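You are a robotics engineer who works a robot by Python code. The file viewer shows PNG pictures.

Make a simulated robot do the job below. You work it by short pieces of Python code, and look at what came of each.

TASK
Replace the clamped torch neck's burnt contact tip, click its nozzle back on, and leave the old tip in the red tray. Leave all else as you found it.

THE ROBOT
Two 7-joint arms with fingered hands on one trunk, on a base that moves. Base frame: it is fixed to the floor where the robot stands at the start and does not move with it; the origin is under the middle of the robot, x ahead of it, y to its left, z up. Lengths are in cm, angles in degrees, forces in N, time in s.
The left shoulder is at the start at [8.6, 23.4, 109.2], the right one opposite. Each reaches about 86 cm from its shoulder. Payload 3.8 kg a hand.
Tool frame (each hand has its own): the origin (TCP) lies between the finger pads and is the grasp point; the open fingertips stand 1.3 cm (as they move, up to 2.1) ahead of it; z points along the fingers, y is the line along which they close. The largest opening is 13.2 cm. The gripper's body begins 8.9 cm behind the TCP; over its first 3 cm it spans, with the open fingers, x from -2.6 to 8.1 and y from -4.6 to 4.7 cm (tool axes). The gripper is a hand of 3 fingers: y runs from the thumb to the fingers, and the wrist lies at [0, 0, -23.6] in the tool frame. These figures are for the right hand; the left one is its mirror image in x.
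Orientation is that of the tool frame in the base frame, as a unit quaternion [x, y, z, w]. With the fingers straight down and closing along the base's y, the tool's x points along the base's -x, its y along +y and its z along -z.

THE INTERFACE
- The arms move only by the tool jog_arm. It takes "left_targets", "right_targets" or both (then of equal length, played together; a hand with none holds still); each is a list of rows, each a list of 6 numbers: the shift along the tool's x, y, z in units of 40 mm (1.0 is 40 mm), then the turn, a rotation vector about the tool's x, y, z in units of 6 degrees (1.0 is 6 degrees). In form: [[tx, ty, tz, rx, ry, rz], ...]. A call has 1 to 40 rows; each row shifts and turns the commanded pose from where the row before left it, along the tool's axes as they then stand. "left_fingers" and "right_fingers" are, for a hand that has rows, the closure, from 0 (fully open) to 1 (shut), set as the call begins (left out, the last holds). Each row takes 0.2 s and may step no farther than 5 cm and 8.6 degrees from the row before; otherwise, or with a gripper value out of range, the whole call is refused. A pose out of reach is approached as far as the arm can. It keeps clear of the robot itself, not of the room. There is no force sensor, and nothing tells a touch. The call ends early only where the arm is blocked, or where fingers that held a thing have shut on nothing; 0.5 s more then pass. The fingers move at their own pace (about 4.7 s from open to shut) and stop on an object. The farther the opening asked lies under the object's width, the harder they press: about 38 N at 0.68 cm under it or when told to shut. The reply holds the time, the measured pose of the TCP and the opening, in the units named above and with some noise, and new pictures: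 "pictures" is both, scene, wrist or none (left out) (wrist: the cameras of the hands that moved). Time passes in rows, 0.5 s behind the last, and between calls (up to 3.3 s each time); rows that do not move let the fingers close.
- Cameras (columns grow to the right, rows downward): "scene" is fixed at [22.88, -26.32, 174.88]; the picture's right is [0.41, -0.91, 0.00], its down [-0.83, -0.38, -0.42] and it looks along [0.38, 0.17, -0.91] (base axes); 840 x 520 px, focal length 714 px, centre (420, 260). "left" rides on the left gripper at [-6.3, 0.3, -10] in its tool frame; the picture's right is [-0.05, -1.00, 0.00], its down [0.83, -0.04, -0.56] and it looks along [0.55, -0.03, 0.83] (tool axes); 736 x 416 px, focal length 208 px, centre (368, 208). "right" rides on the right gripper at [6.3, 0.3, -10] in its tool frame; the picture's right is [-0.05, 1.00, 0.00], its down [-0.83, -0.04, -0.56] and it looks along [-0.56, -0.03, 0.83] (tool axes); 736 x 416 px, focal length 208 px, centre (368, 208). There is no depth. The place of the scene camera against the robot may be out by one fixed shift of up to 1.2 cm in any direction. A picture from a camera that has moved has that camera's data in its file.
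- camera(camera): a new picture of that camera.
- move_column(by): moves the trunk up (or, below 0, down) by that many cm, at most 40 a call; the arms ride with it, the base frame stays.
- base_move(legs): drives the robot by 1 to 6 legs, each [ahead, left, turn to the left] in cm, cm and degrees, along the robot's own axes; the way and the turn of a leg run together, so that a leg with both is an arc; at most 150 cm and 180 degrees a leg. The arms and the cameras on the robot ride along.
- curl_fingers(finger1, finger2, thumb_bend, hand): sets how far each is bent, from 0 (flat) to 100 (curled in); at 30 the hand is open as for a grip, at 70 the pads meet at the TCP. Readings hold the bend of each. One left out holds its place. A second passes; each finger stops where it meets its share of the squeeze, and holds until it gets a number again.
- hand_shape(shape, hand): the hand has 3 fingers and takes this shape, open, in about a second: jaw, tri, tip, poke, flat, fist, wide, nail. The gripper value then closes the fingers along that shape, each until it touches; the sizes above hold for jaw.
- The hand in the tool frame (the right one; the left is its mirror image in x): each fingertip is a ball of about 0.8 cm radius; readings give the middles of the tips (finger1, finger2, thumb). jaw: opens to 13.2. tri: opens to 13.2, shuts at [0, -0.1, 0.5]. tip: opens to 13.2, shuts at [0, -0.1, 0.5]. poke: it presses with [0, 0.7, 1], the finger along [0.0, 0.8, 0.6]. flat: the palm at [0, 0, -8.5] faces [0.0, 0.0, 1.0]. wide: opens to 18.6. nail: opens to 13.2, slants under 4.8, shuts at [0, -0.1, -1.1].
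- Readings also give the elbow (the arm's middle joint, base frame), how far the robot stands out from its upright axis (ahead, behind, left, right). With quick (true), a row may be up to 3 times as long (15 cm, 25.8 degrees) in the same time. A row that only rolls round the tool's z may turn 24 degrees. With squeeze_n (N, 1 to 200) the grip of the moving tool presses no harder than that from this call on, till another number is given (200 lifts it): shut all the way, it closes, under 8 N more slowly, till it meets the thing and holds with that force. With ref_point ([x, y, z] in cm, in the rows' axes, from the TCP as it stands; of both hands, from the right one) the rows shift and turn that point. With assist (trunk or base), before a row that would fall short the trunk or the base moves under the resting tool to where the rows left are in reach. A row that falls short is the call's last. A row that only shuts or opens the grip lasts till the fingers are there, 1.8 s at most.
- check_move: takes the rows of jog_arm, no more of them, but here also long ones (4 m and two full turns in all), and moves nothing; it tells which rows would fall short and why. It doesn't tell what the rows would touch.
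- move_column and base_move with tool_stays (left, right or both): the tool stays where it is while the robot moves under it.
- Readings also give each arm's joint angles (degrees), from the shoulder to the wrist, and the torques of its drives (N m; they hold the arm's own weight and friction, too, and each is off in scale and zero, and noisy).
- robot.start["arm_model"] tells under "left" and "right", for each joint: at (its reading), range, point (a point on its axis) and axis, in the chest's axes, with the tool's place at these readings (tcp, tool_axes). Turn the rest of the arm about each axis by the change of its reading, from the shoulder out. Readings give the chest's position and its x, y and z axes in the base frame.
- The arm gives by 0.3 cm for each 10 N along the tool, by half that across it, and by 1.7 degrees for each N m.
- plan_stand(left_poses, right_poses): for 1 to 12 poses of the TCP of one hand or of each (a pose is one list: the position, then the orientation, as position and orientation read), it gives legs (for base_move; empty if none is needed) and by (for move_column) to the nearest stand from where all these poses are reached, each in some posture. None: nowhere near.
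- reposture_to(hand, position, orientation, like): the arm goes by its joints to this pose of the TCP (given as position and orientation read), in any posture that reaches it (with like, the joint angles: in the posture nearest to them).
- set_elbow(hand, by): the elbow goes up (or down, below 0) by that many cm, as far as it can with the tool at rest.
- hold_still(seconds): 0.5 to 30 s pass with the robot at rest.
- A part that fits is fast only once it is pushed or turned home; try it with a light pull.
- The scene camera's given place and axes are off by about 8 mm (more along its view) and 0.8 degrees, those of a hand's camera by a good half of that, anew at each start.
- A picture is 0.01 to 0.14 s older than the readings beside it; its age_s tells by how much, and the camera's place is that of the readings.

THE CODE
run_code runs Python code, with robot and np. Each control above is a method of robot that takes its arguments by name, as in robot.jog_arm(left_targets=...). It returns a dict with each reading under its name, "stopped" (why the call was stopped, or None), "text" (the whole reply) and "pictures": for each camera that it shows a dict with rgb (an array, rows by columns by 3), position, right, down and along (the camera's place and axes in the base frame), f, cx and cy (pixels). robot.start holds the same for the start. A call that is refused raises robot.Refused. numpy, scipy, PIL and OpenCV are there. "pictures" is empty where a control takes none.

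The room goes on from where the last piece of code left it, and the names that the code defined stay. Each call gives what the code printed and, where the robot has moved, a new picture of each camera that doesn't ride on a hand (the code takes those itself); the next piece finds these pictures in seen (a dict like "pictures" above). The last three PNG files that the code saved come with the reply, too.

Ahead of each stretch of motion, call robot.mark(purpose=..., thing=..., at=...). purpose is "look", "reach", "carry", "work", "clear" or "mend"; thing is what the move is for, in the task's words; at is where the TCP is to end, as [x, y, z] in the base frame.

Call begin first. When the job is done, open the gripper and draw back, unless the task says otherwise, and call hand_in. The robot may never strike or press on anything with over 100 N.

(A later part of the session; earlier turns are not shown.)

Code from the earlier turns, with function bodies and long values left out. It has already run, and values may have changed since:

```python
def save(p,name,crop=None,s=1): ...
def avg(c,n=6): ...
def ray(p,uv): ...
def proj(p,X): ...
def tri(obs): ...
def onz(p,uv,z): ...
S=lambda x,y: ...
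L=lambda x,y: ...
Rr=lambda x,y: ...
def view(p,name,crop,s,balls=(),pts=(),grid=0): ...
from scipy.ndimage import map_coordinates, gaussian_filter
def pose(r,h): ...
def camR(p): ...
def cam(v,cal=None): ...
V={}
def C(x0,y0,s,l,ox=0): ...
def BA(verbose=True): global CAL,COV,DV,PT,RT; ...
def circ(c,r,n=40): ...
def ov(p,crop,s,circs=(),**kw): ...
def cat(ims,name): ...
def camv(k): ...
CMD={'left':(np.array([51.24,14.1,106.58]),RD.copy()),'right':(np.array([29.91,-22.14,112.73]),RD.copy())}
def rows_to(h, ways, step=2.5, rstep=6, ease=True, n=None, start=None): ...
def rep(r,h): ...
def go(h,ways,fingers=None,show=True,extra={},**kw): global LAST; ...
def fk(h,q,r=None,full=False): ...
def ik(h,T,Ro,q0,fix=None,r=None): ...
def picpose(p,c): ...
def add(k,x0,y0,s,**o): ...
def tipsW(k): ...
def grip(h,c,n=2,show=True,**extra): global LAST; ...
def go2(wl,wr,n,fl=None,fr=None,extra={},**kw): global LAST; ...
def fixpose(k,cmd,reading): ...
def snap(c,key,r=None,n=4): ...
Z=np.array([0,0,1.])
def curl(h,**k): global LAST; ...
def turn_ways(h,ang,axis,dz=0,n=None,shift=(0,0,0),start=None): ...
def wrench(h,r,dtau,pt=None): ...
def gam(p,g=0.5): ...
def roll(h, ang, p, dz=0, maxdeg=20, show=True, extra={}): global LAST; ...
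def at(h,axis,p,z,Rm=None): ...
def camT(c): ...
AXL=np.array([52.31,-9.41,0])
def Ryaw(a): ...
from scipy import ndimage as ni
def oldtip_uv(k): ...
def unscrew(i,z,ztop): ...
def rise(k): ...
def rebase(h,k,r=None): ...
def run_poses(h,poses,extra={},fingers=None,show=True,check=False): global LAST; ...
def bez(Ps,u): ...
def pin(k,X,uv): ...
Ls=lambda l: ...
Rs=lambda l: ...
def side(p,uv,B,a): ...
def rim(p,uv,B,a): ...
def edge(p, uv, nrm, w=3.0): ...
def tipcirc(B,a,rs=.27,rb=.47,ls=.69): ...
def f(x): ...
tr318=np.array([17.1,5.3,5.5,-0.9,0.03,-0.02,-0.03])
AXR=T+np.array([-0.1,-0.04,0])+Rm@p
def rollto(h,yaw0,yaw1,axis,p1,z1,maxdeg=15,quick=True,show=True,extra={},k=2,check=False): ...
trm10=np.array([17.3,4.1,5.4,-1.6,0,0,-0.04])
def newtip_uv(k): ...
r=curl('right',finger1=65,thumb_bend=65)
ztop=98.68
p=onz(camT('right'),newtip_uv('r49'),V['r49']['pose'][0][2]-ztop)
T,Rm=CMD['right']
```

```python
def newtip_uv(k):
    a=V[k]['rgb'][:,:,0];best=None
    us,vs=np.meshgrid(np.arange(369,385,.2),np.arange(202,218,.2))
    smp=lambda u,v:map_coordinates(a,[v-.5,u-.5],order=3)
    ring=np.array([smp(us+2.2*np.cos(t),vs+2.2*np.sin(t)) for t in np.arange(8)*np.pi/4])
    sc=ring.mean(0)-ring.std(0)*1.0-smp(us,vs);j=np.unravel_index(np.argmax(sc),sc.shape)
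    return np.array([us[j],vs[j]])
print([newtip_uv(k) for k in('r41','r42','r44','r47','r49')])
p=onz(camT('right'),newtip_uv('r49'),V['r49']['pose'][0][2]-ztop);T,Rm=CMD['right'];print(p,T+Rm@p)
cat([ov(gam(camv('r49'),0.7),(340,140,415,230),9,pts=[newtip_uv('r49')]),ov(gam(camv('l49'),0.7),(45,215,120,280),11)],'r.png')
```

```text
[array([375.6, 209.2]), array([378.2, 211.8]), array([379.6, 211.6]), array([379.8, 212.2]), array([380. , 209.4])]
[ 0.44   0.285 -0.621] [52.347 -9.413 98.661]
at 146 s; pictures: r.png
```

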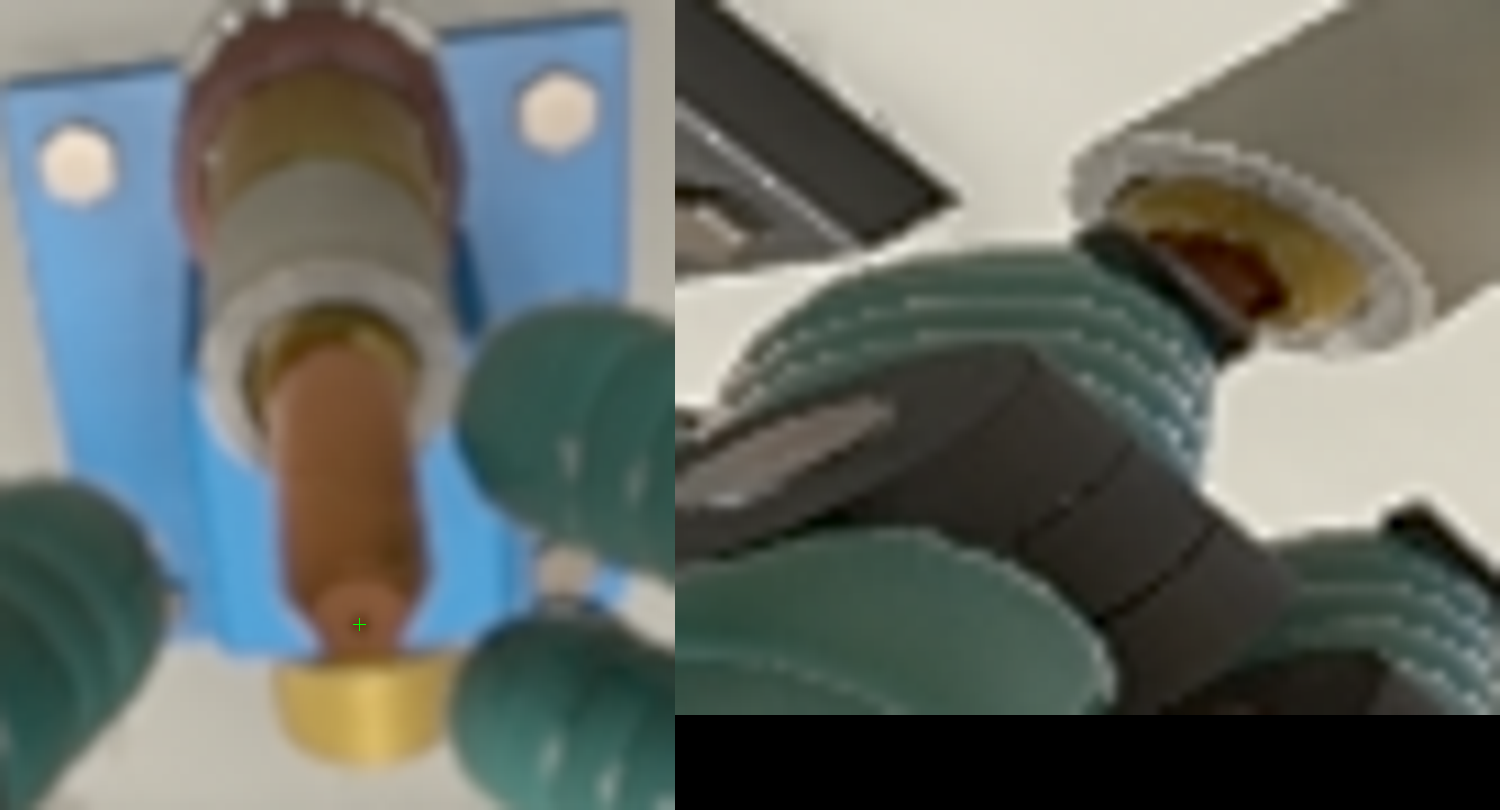

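```python
trm10=np.array([16.95,3.4,5.25,-2.15,0,0.02,-0.04])
PR=np.array([0.64,0.07,0])
def axis_from(k,ztop):
    p=onz(camT('right'),newtip_uv(k),V[k]['pose'][0][2]-ztop);T,Rm=CMD['right'];return p,T+Rm@p
def windback(i,z,ztop,yaw=318,y0=-10):
    global AXR
    r=rollto('right',y0,yaw,AXR,PR,z,show=False)
    snap('right',f'n{i}a');snap('left',f'nl{i}a');p,ax=axis_from(f'n{i}a',ztop);print('tip in hand',p,'axis',ax)
    ok=not r['stopped'] and np.linalg.norm(p[:2]-PR[:2])<0.17
    if ok: AXR=0.5*(AXR+ax)
    else: print('off line')
    return ok
def screw(i,z,y0=318,y1=-10):
    r=rollto('right',y0,y1,AXR,PR,z,maxdeg=8.45,quick=False,k=6)
    snap('right',f'n{i}c');snap('left',f'nl{i}c');snap('scene',f'sn{i}')
    a=(y1+10)/328;w=wrench('right',r,np.array(r['right_joint torques'])-(trm10*(1-a)+tr318*a),AXL+97.3*Z);print('force',w)
    return w
AXR=np.array([52.35,-9.44,0])
if windback(2,97.65,98.68):
    curl('right',finger1=74,thumb_bend=71);snap('right','n2b')
    screw(2,97.48)
    cat([ov(gam(camv('n2'+k),0.7),(348,135,403,230),9) for k in'abc'],'r.png')
    cat([ov(gam(camv(k),0.7),(65,220,120,265),13) for k in('nl2a','nl2c')],'l.png')
```

```text
n2a pic-cmd [-0.063  0.066  0.1  ] read-cmd [-0.029  0.02   0.07 ] rot [ 0.081 -0.084 -0.007]
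nl2a pic-cmd [ 0.025  0.088 -0.113] read-cmd [ 0.07  0.1  -0.15] rot [ 0.142  0.272 -0.211]
tip in hand [ 0.536  0.05  -0.979] axis [52.414 -9.524 98.629]
right t 152.2 stop None pos [52.75 -9.91 97.54] err [-0.029  0.01  -0.11 ] rot [-0.19 -0.17 -0.09] gap 0.55 bend [70.0, 65.0, 70.0] tips [[1.16, 0.79, 0.4], [-1.25, 1.7, 0.49], [-0.04, -0.91, 0.38]] 
   q [116.8, 52.6, -65.1, 91.1, -81.0, 101.9, -161.7] tau [18.0, 5.81, 5.77, -0.67, -0.04, 0.07, -0.06] chest [3.8, 0.01, 108.25]
n2b pic-cmd [-0.068  0.058 -0.035] read-cmd [-0.029  0.01  -0.11 ] rot [-0.109 -0.079 -0.07 ]
right t 160.6 stop None pos [52.9  -9.69 97.52] err [-0.1   -0.028  0.04 ] rot [-0.12 -0.1  -0.44] gap 0.54 bend [70.0, 65.0, 70.0] tips [[1.24, 0.94, 0.44], [-1.25, 1.7, 0.49], [0.04, -0.85, 0.41]] 
   q [133.0, 55.3, -90.4, 90.7, -68.1, 87.0, 162.1] tau [19.6, 6.14, 5.5, -3.33, -0.69, 0.07, -0.01] chest [3.78, 0.03, 108.27]
n2c pic-cmd [-0.12   0.092  0.058] read-cmd [-0.1   -0.028  0.04 ] rot [-0.153  0.051 -0.275]
nl2c pic-cmd [ 0.016  0.106 -0.101] read-cmd [ 0.07  0.11 -0.14] rot [ 0.127  0.263 -0.21 ]
force [-2.577  1.799 -4.783  0.039]
at 161 s; pictures: scene, r.png, l.png
```

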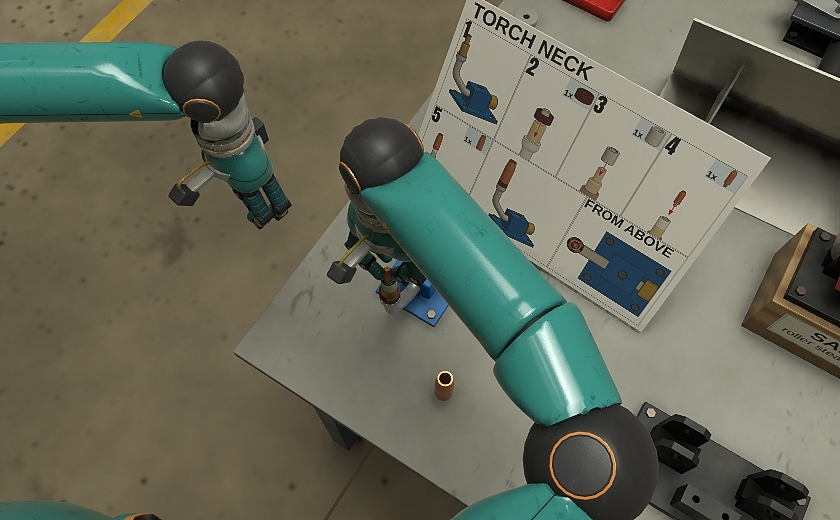

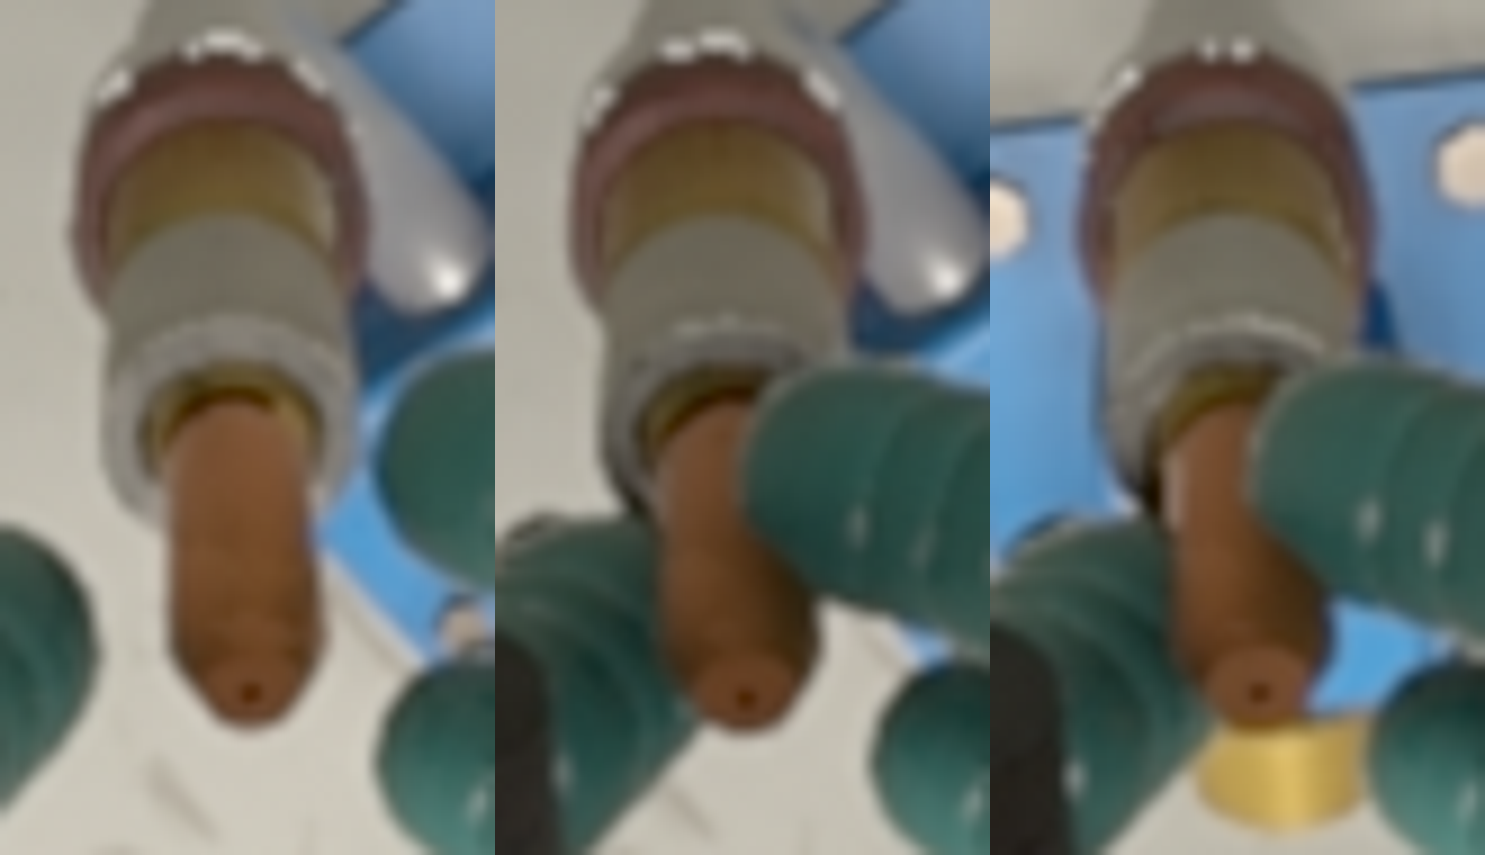

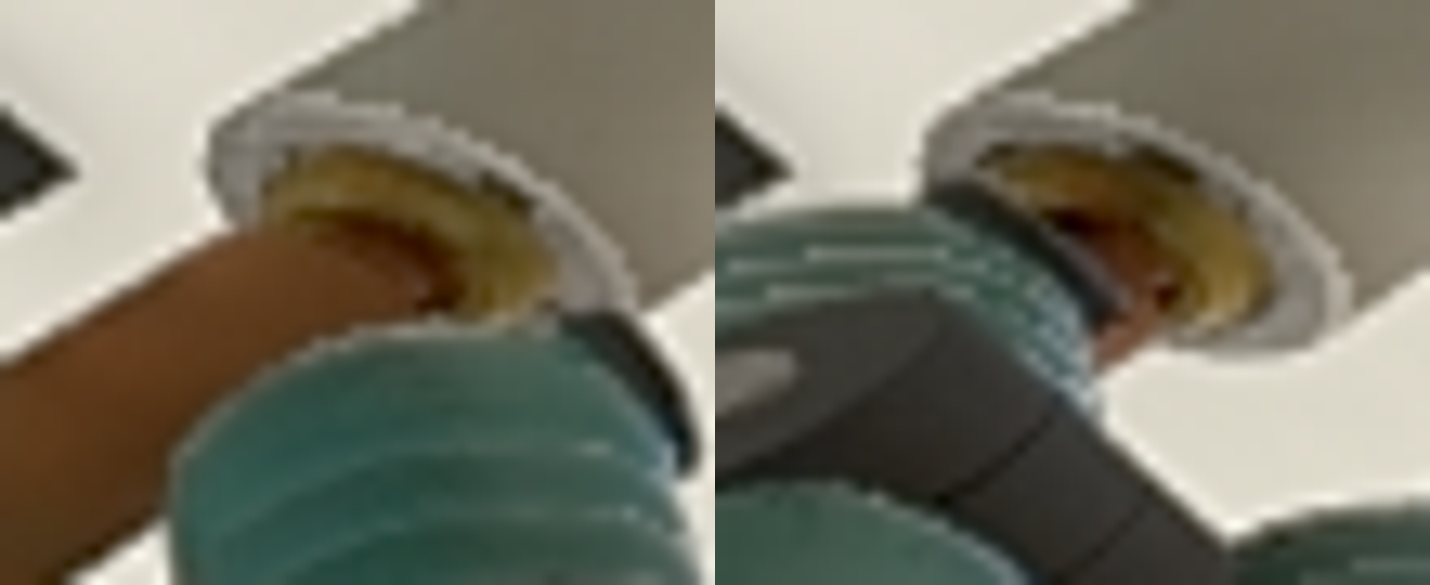

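```python
def release(i,ztop):
    global AXR
    r=curl('right',finger1=65,thumb_bend=65);snap('right',f'n{i}d');snap('scene',f'sn{i}d')
    T,Rm=picpose(V[f'n{i}d']['raw'],'right');dz=0.5*(T[2]+r['right_position'][2])-CMD['right'][0][2]
    CMD['right']=(CMD['right'][0]+Z*dz*0.7,CMD['right'][1]);V[f'n{i}d']['pose'][0][2]=CMD['right'][0][2]
    p,ax=axis_from(f'n{i}d',ztop);print('dz',dz,'tip in hand',p,'axis',ax)
    if np.linalg.norm(ax[:2]-AXR[:2])<0.3: AXR=0.5*(AXR+ax)
release(2,98.59)
ok=windback(3,97.6,98.59)
cat([ov(gam(camv(k),0.7),(65,220,120,265),13) for k in('nl2a','nl3a')],'l.png')
cat([ov(gam(camv(k),0.7),(378,262,400,292),16) for k in('s10','s49','sn2d')],'s.png')
```

```text
right t 161.7 stop None pos [52.89 -9.8  97.64] err [-0.11  -0.138  0.16 ] rot [-0.13 -0.22 -0.1 ] gap 2.13 bend [65.0, 65.0, 65.0] tips [[1.13, 1.72, 0.47], [-1.25, 1.7, 0.49], [-0.07, -1.75, 0.4]] 
   q [133.1, 55.3, -90.4, 90.5, -68.0, 87.1, 161.7] tau [17.05, 3.37, 5.2, -2.07, -0.02, 0.05, -0.07] chest [3.79, 0.01, 108.28]
n2d pic-cmd [-0.104 -0.118  0.228] read-cmd [-0.11  -0.138  0.16 ] rot [-0.168  0.061  0.032]
dz 0.1938623576778724 tip in hand [ 0.675  0.22  -0.974] axis [52.373 -9.328 98.59 ]
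n3a pic-cmd [-0.176 -0.121  0.085] read-cmd [-0.096  0.005  0.01 ] rot [ 0.292 -0.101  0.143]
nl3a pic-cmd [ 0.033  0.089 -0.124] read-cmd [ 0.08  0.1  -0.16] rot [ 0.145  0.279 -0.209]
tip in hand [ 0.709  0.118 -0.961] axis [52.359 -9.323 98.561]
at 167 s; pictures: scene, l.png, s.png
```

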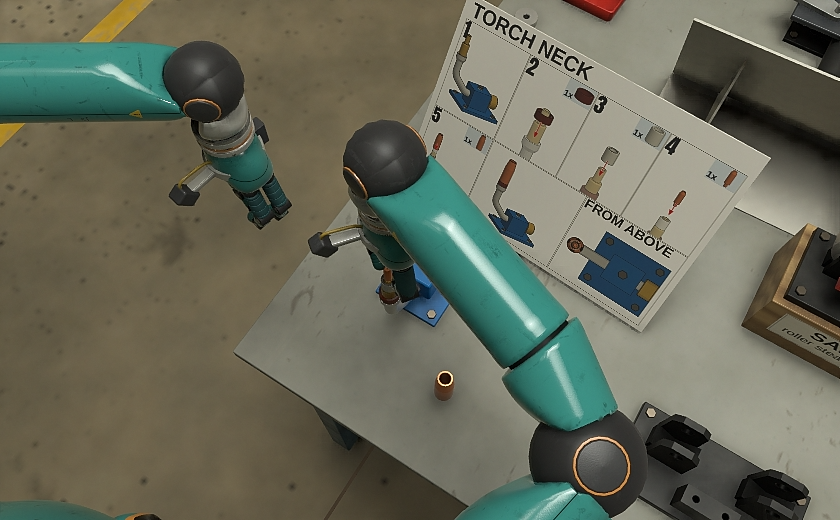

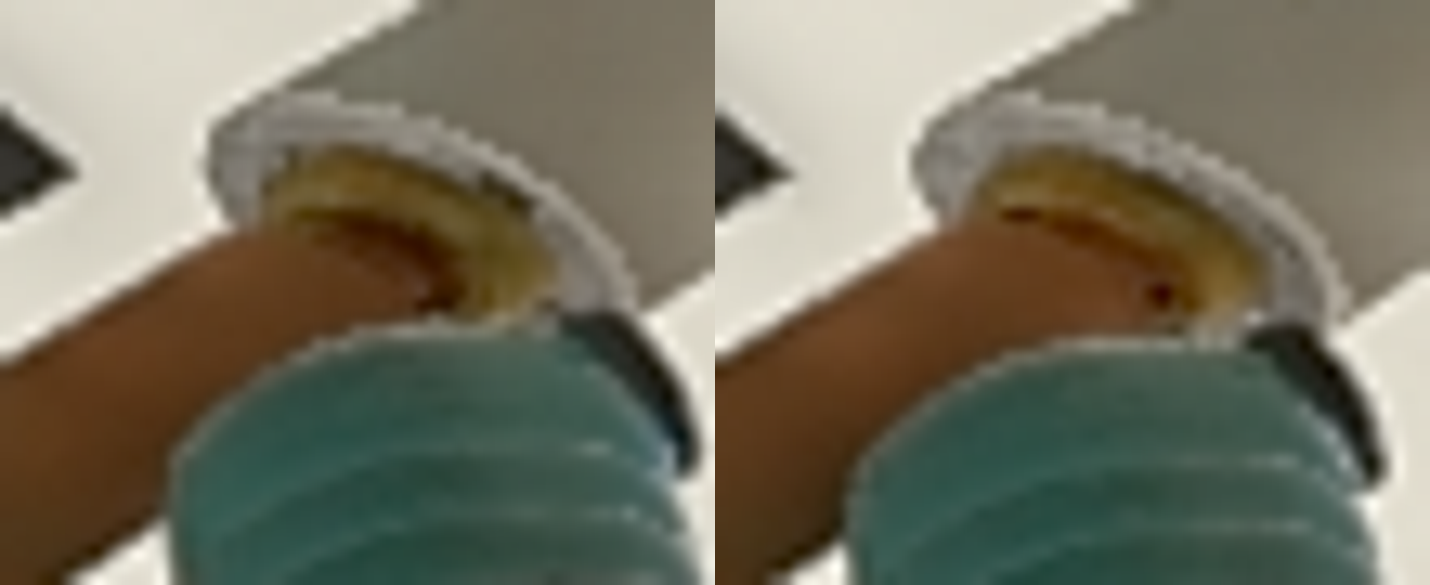

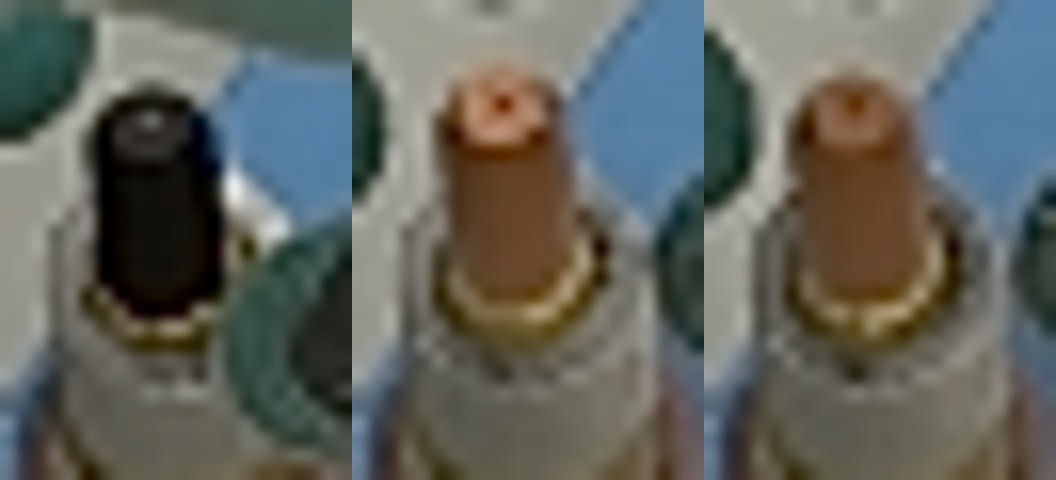

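```python
if ok:
    curl('right',finger1=74,thumb_bend=71);snap('right','n3b')
    screw(3,97.38)
    release(3,98.5)
    ok=windback(4,97.5,98.5)
    cat([ov(gam(camv('n3'+k),0.7),(348,135,403,230),9) for k in'abc'],'r.png')
    cat([ov(gam(camv(k),0.7),(65,220,120,265),13) for k in('nl3a','nl4a')],'l.png')
    cat([ov(gam(camv(k),0.7),(378,262,400,292),16) for k in('s10','s49','sn2d','sn3d')],'s.png')
```

```text
right t 167.9 stop None pos [52.69 -9.85 97.64] err [-0.116  0.035  0.04 ] rot [ 0.11 -0.04 -0.31] gap 0.54 bend [70.0, 65.0, 70.0] tips [[1.17, 0.86, 0.35], [-1.25, 1.7, 0.49], [0.03, -0.82, 0.35]] 
   q [116.8, 52.9, -65.0, 91.1, -80.9, 101.7, -161.7] tau [16.78, 6.09, 5.11, -0.55, -0.1, 0.32, -0.04] chest [3.8, 0.02, 108.23]
n3b pic-cmd [-0.072 -0.098  0.139] read-cmd [-0.116  0.035  0.04 ] rot [ 0.088 -0.079 -0.27 ]
right t 176.3 stop None pos [52.87 -9.68 97.38] err [-0.116 -0.136  0.   ] rot [ 0.08 -0.35 -0.33] gap 0.52 bend [70.0, 65.0, 70.0] tips [[1.17, 0.86, 0.35], [-1.25, 1.7, 0.49], [0.03, -0.82, 0.35]] 
   q [132.7, 55.4, -89.9, 90.9, -68.6, 86.9, 162.3] tau [13.86, 3.09, 3.17, -0.66, 0.3, 0.2, -0.01] chest [3.77, 0.01, 108.36]
n3c pic-cmd [-0.114 -0.15   0.244] read-cmd [-0.116 -0.136  0.   ] rot [-0.067 -0.304 -0.271]
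nl3c pic-cmd [ 0.007  0.107 -0.101] read-cmd [ 0.05  0.11 -0.13] rot [ 0.131  0.258 -0.205]
force [1.565 0.1   6.43  0.037]
right t 177.3 stop None pos [52.78 -9.7  97.27] err [-0.206 -0.156 -0.11 ] rot [-0.13 -0.22 -0.33] gap 2.15 bend [65.0, 65.0, 65.0] tips [[1.2, 1.69, 0.5], [-1.25, 1.7, 0.49], [0.03, -1.81, 0.41]] 
   q [132.5, 55.4, -90.0, 91.1, -68.6, 86.8, 162.3] tau [17.92, 3.59, 5.25, -2.22, -0.01, 0.02, -0.08] chest [3.8, -0.0, 108.36]
n3d pic-cmd [-0.131 -0.302 -0.115] read-cmd [-0.206 -0.156 -0.11 ] rot [-0.243 -0.08  -0.185]
dz -0.11262041557614566 tip in hand [ 0.584  0.207 -1.199] axis [52.447 -9.239 98.5  ]
n4a pic-cmd [-0.178 -0.156 -0.126] read-cmd [-0.106 -0.128 -0.13 ] rot [ 0.135 -0.056  0.087]
nl4a pic-cmd [ 0.026  0.099 -0.102] read-cmd [ 0.08  0.1  -0.14] rot [ 0.14   0.267 -0.206]
tip in hand [ 0.681  0.052 -1.077] axis [52.365 -9.288 98.577]
at 182 s; pictures: scene, r.png, l.png, s.png
```

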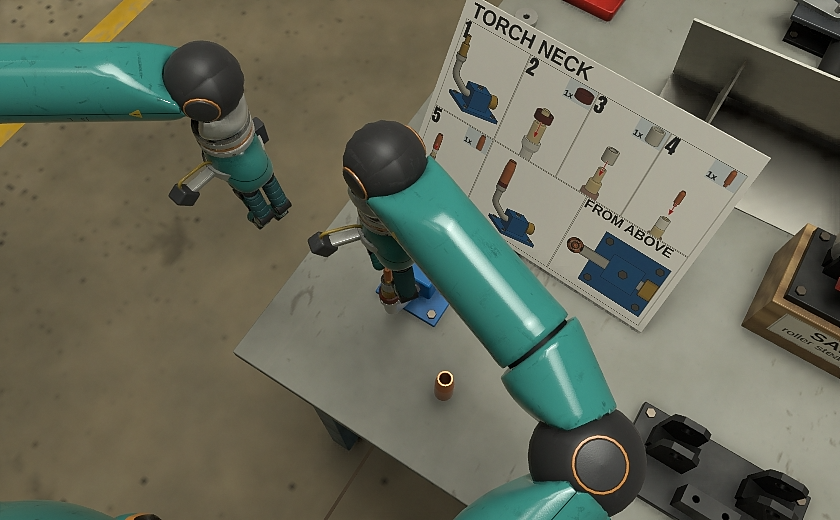

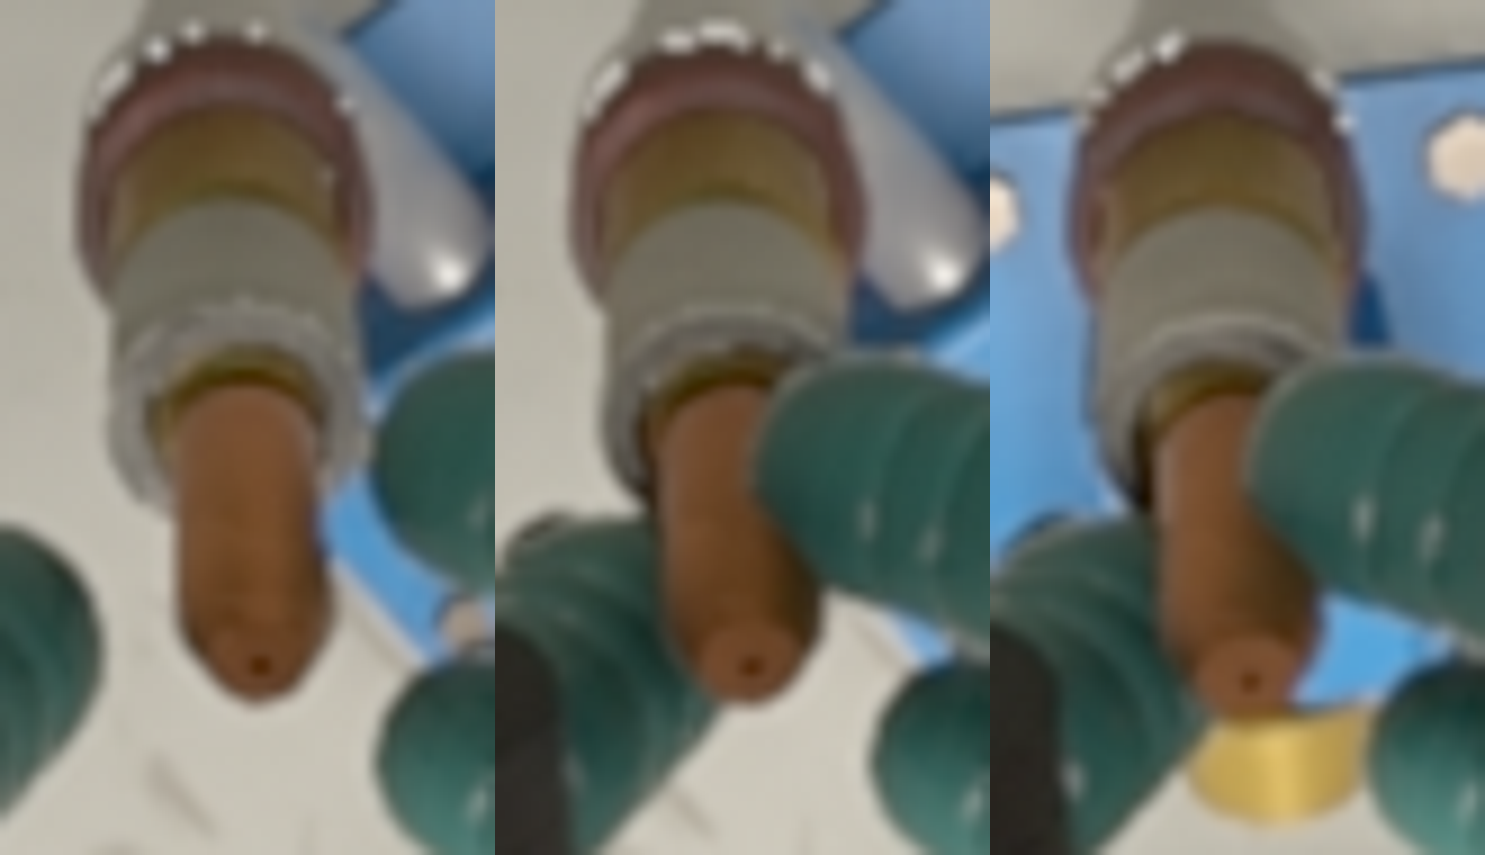

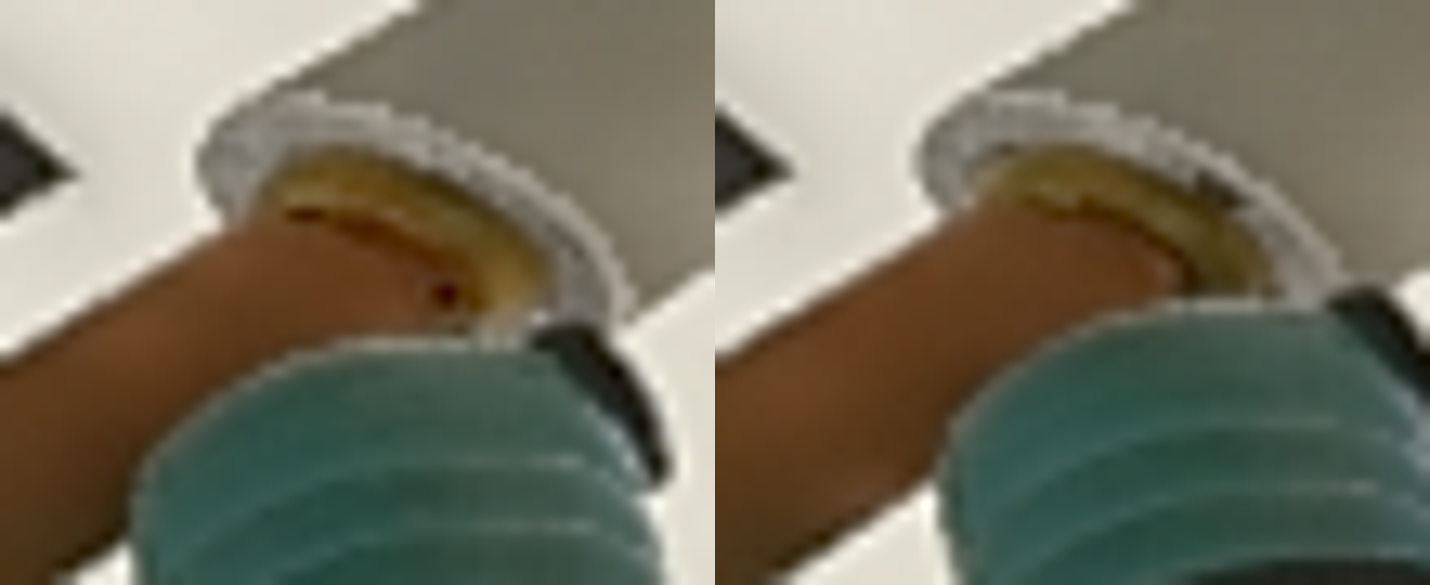

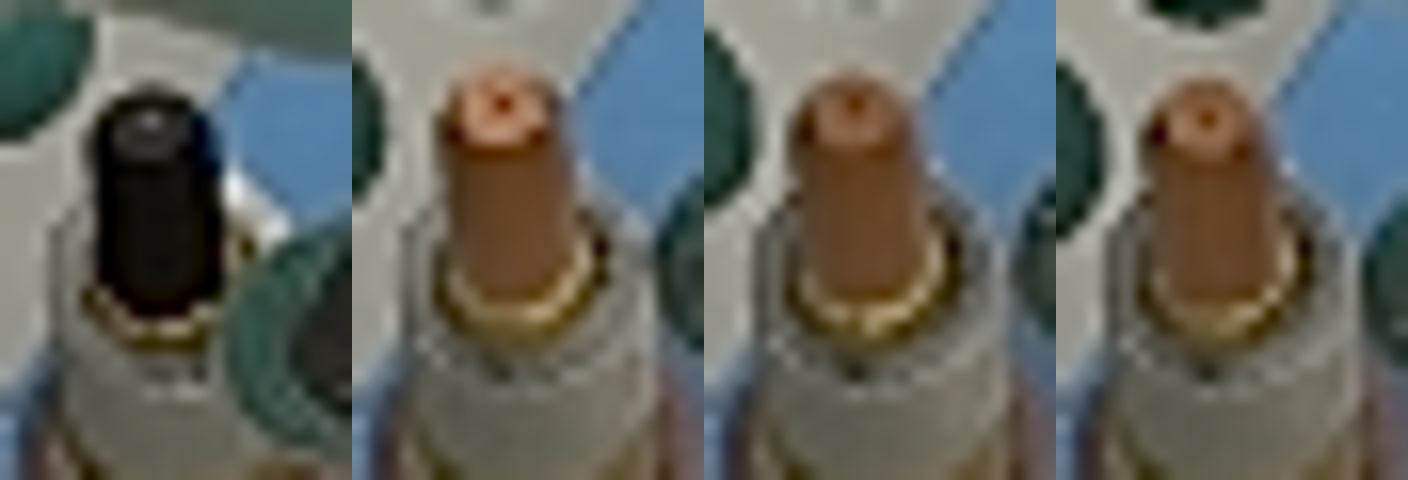

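```python
if ok:
    curl('right',finger1=74,thumb_bend=71);snap('right','n4b')
    screw(4,97.27)
    cat([ov(gam(camv('n4'+k),0.7),(348,135,403,230),9) for k in'abc'],'r.png')
```

```text
right t 184.0 stop None pos [52.79 -9.77 97.24] err [-0.046  0.012 -0.26 ] rot [ 0.    0.   -0.09] gap 0.57 bend [70.0, 65.0, 69.0] tips [[1.19, 0.93, 0.26], [-1.25, 1.7, 0.49], [0.0, -0.73, 0.28]] 
   q [116.6, 52.8, -65.1, 91.1, -81.0, 101.6, -161.9] tau [20.62, 5.91, 6.66, -1.37, -0.08, 0.29, -0.04] chest [3.98, -0.03, 108.22]
n4b pic-cmd [-0.092 -0.148 -0.061] read-cmd [-0.046  0.012 -0.26 ] rot [ 0.142  0.005 -0.081]
right t 192.4 stop None pos [52.83 -9.61 97.19] err [-0.174 -0.135 -0.08 ] rot [ 0.1  -0.12 -0.33] gap 0.56 bend [70.0, 65.0, 69.0] tips [[1.19, 0.93, 0.26], [-1.25, 1.7, 0.49], [0.0, -0.73, 0.28]] 
   q [132.9, 55.3, -90.6, 90.8, -68.1, 86.4, 162.1] tau [17.81, 5.48, 4.59, -2.6, -0.42, 0.3, -0.02] chest [3.94, -0.01, 108.24]
n4c pic-cmd [-0.132 -0.166 -0.056] read-cmd [-0.174 -0.135 -0.08 ] rot [ 0.118  0.124 -0.452]
nl4c pic-cmd [ 0.005  0.107 -0.102] read-cmd [ 0.05  0.12 -0.14] rot [ 0.133  0.27  -0.204]
force [-1.085  2.092 -1.53   0.039]
at 192 s; pictures: scene, r.png
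```

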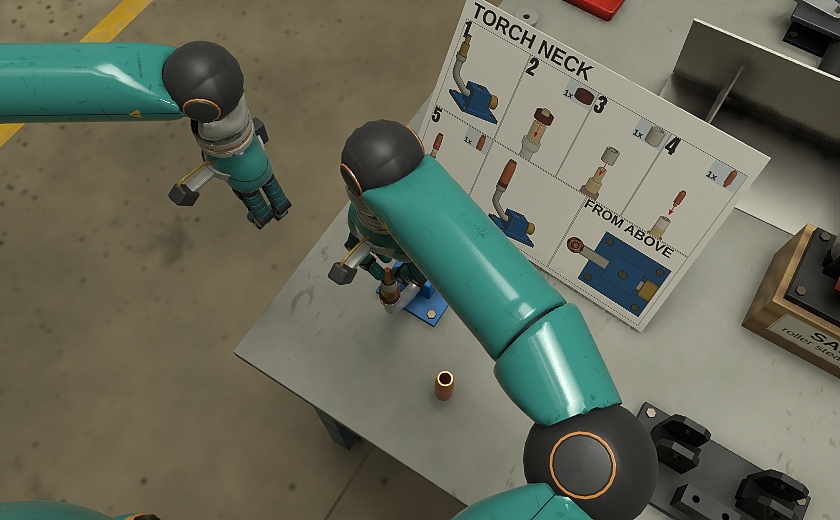

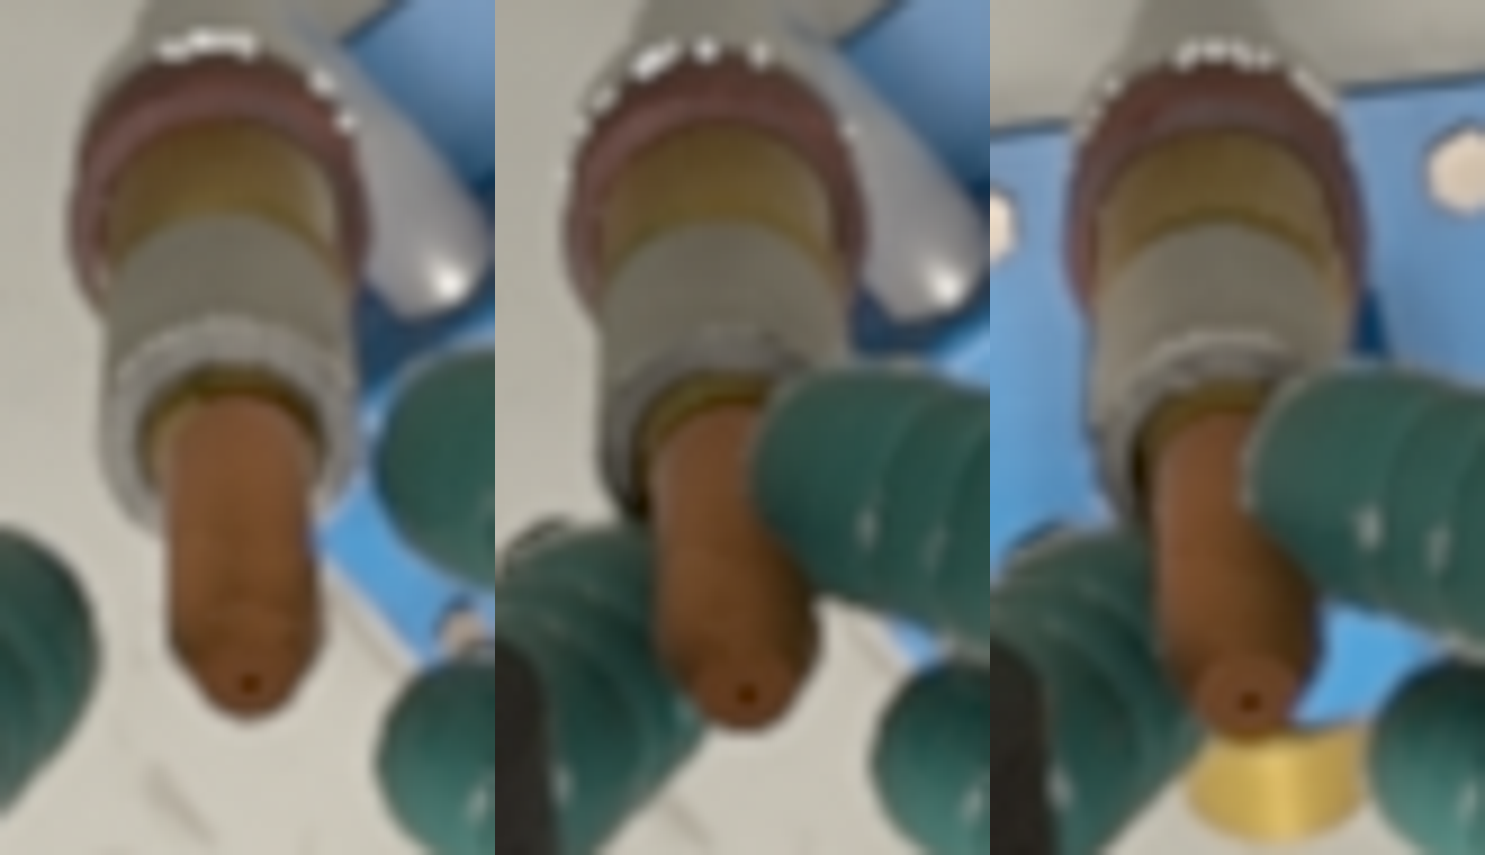

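```python
release(4,98.42)
ok=windback(5,97.42,98.42)
cat([ov(gam(camv(k),0.7),(70,222,120,262),14) for k in('nl4a','nl5a')],'l.png')
cat([ov(gam(camv(k),0.7),(378,262,400,292),16) for k in('s10','sn2d','sn3d','sn4d')],'s.png')
```

```text
right t 194.0 stop None pos [53.06 -9.67 97.15] err [ 0.056 -0.195 -0.12 ] rot [ 0.11 -0.01 -0.21] gap 2.09 bend [65.0, 65.0, 64.0] tips [[1.29, 1.66, 0.51], [-1.25, 1.7, 0.49], [0.04, -1.77, 0.36]] 
   q [132.8, 55.3, -90.6, 90.8, -68.2, 86.4, 162.0] tau [17.11, 3.39, 5.04, -1.94, -0.07, -0.02, -0.03] chest [3.96, -0.03, 108.24]
n4d pic-cmd [ 0.019 -0.215 -0.155] read-cmd [ 0.056 -0.195 -0.12 ] rot [ 0.052  0.035 -0.235]
dz -0.1375320381533669 tip in hand [ 0.646  0.155 -1.246] axis [52.396 -9.21  98.42 ]
n5a pic-cmd [-0.159 -0.242 -0.085] read-cmd [-0.14  -0.267 -0.16 ] rot [ 0.011 -0.33   0.146]
nl5a pic-cmd [ 0.026  0.079 -0.102] read-cmd [ 0.08  0.08 -0.14] rot [ 0.142  0.265 -0.206]
tip in hand [ 0.595  0.192 -1.074] axis [52.506 -9.191 98.494]
at 199 s; pictures: scene, l.png, s.png
```

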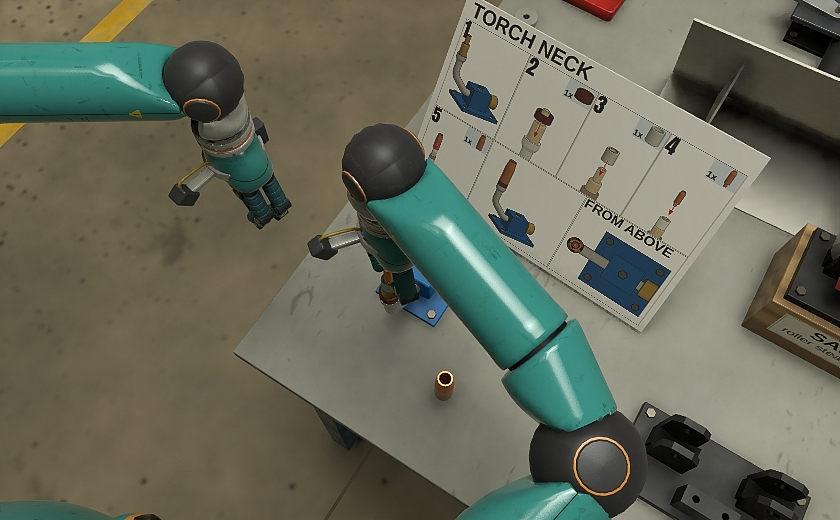

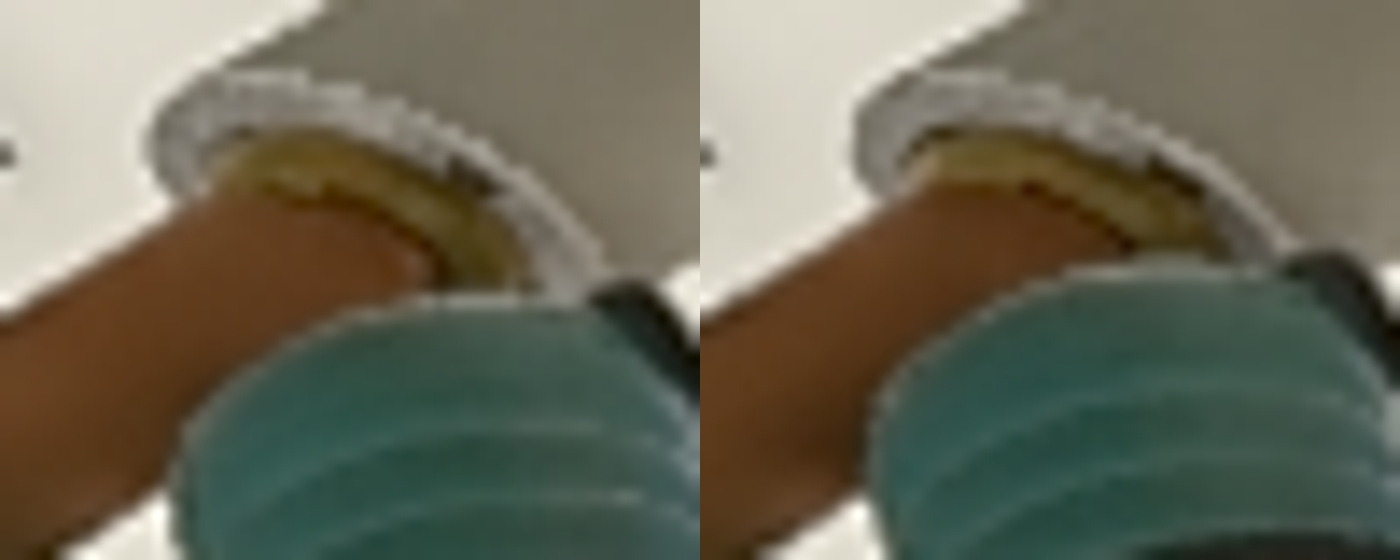

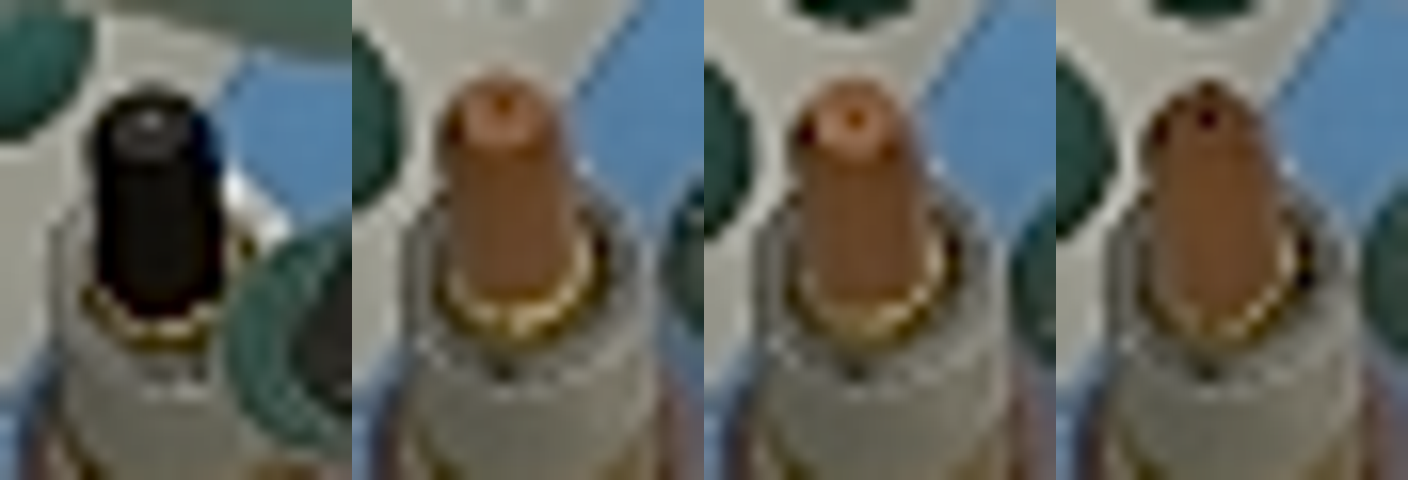

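```python
r=curl('right',finger1=74,thumb_bend=71);snap('right','n5b')
w0=wrench('right',r,np.array(r['right_joint torques'])-tr318,AXL+97.3*Z);print(w0)
z=CMD['right'][0][2]+float(np.clip((6+w0[2])*0.033,-0.1,0.3))-0.03;print(z)
def seg(tag,z,y0,y1):
    w=screw(tag,z,y0,y1);print('dot',newtip_uv(f'n{tag}c'));return w
print('dot',newtip_uv('n5b'))
seg('51',z,318,230)
cat([ov(gam(camv(k),0.7),(348,135,403,230),9) for k in('n5a','n5b','n51c')],'r.png')
cat([ov(gam(camv(k),0.7),(70,222,120,262),14) for k in('nl5a','nl51c')],'l.png')
```

```text
right t 200.2 stop None pos [52.5  -9.79 97.29] err [-0.32  -0.057 -0.13 ] rot [-0.02 -0.36 -0.09] gap 0.57 bend [70.0, 65.0, 70.0] tips [[1.24, 0.95, 0.52], [-1.25, 1.7, 0.49], [-0.02, -0.85, 0.34]] 
   q [116.2, 52.8, -64.8, 91.7, -81.5, 101.6, -161.5] tau [16.44, 6.34, 4.86, -0.59, -0.2, 0.35, -0.04] chest [3.89, 0.09, 108.35]
n5b pic-cmd [-0.166 -0.151 -0.07 ] read-cmd [-0.32  -0.057 -0.13 ] rot [-0.009 -0.377 -0.046]
[-0.242  1.84   0.962 -0.008]
97.61975621233474
dot [377.4 212.6]
right t 202.9 stop None pos [51.84 -9.74 97.36] err [-0.144 -0.073 -0.26 ] rot [-0.42 -0.19 -0.05] gap 0.59 bend [70.0, 65.0, 70.0] tips [[1.21, 0.78, 0.5], [-1.25, 1.7, 0.49], [-0.02, -0.85, 0.34]] 
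   q [119.5, 54.3, -69.1, 93.4, -78.4, 99.2, -72.8] tau [19.97, 6.38, 5.99, -1.37, -0.02, 0.87, 0.0] chest [3.9, 0.05, 108.09]
n51c pic-cmd [-0.176 -0.246 -0.085] read-cmd [-0.144 -0.073 -0.26 ] rot [-0.321 -0.147  0.03 ]
nl51c pic-cmd [ 0.062  0.125 -0.124] read-cmd [ 0.11  0.12 -0.16] rot [ 0.122  0.288 -0.211]
force [ 1.455  3.509 -5.86   0.014]
dot [376.4 211.8]
at 203 s; pictures: scene, r.png, l.png
```

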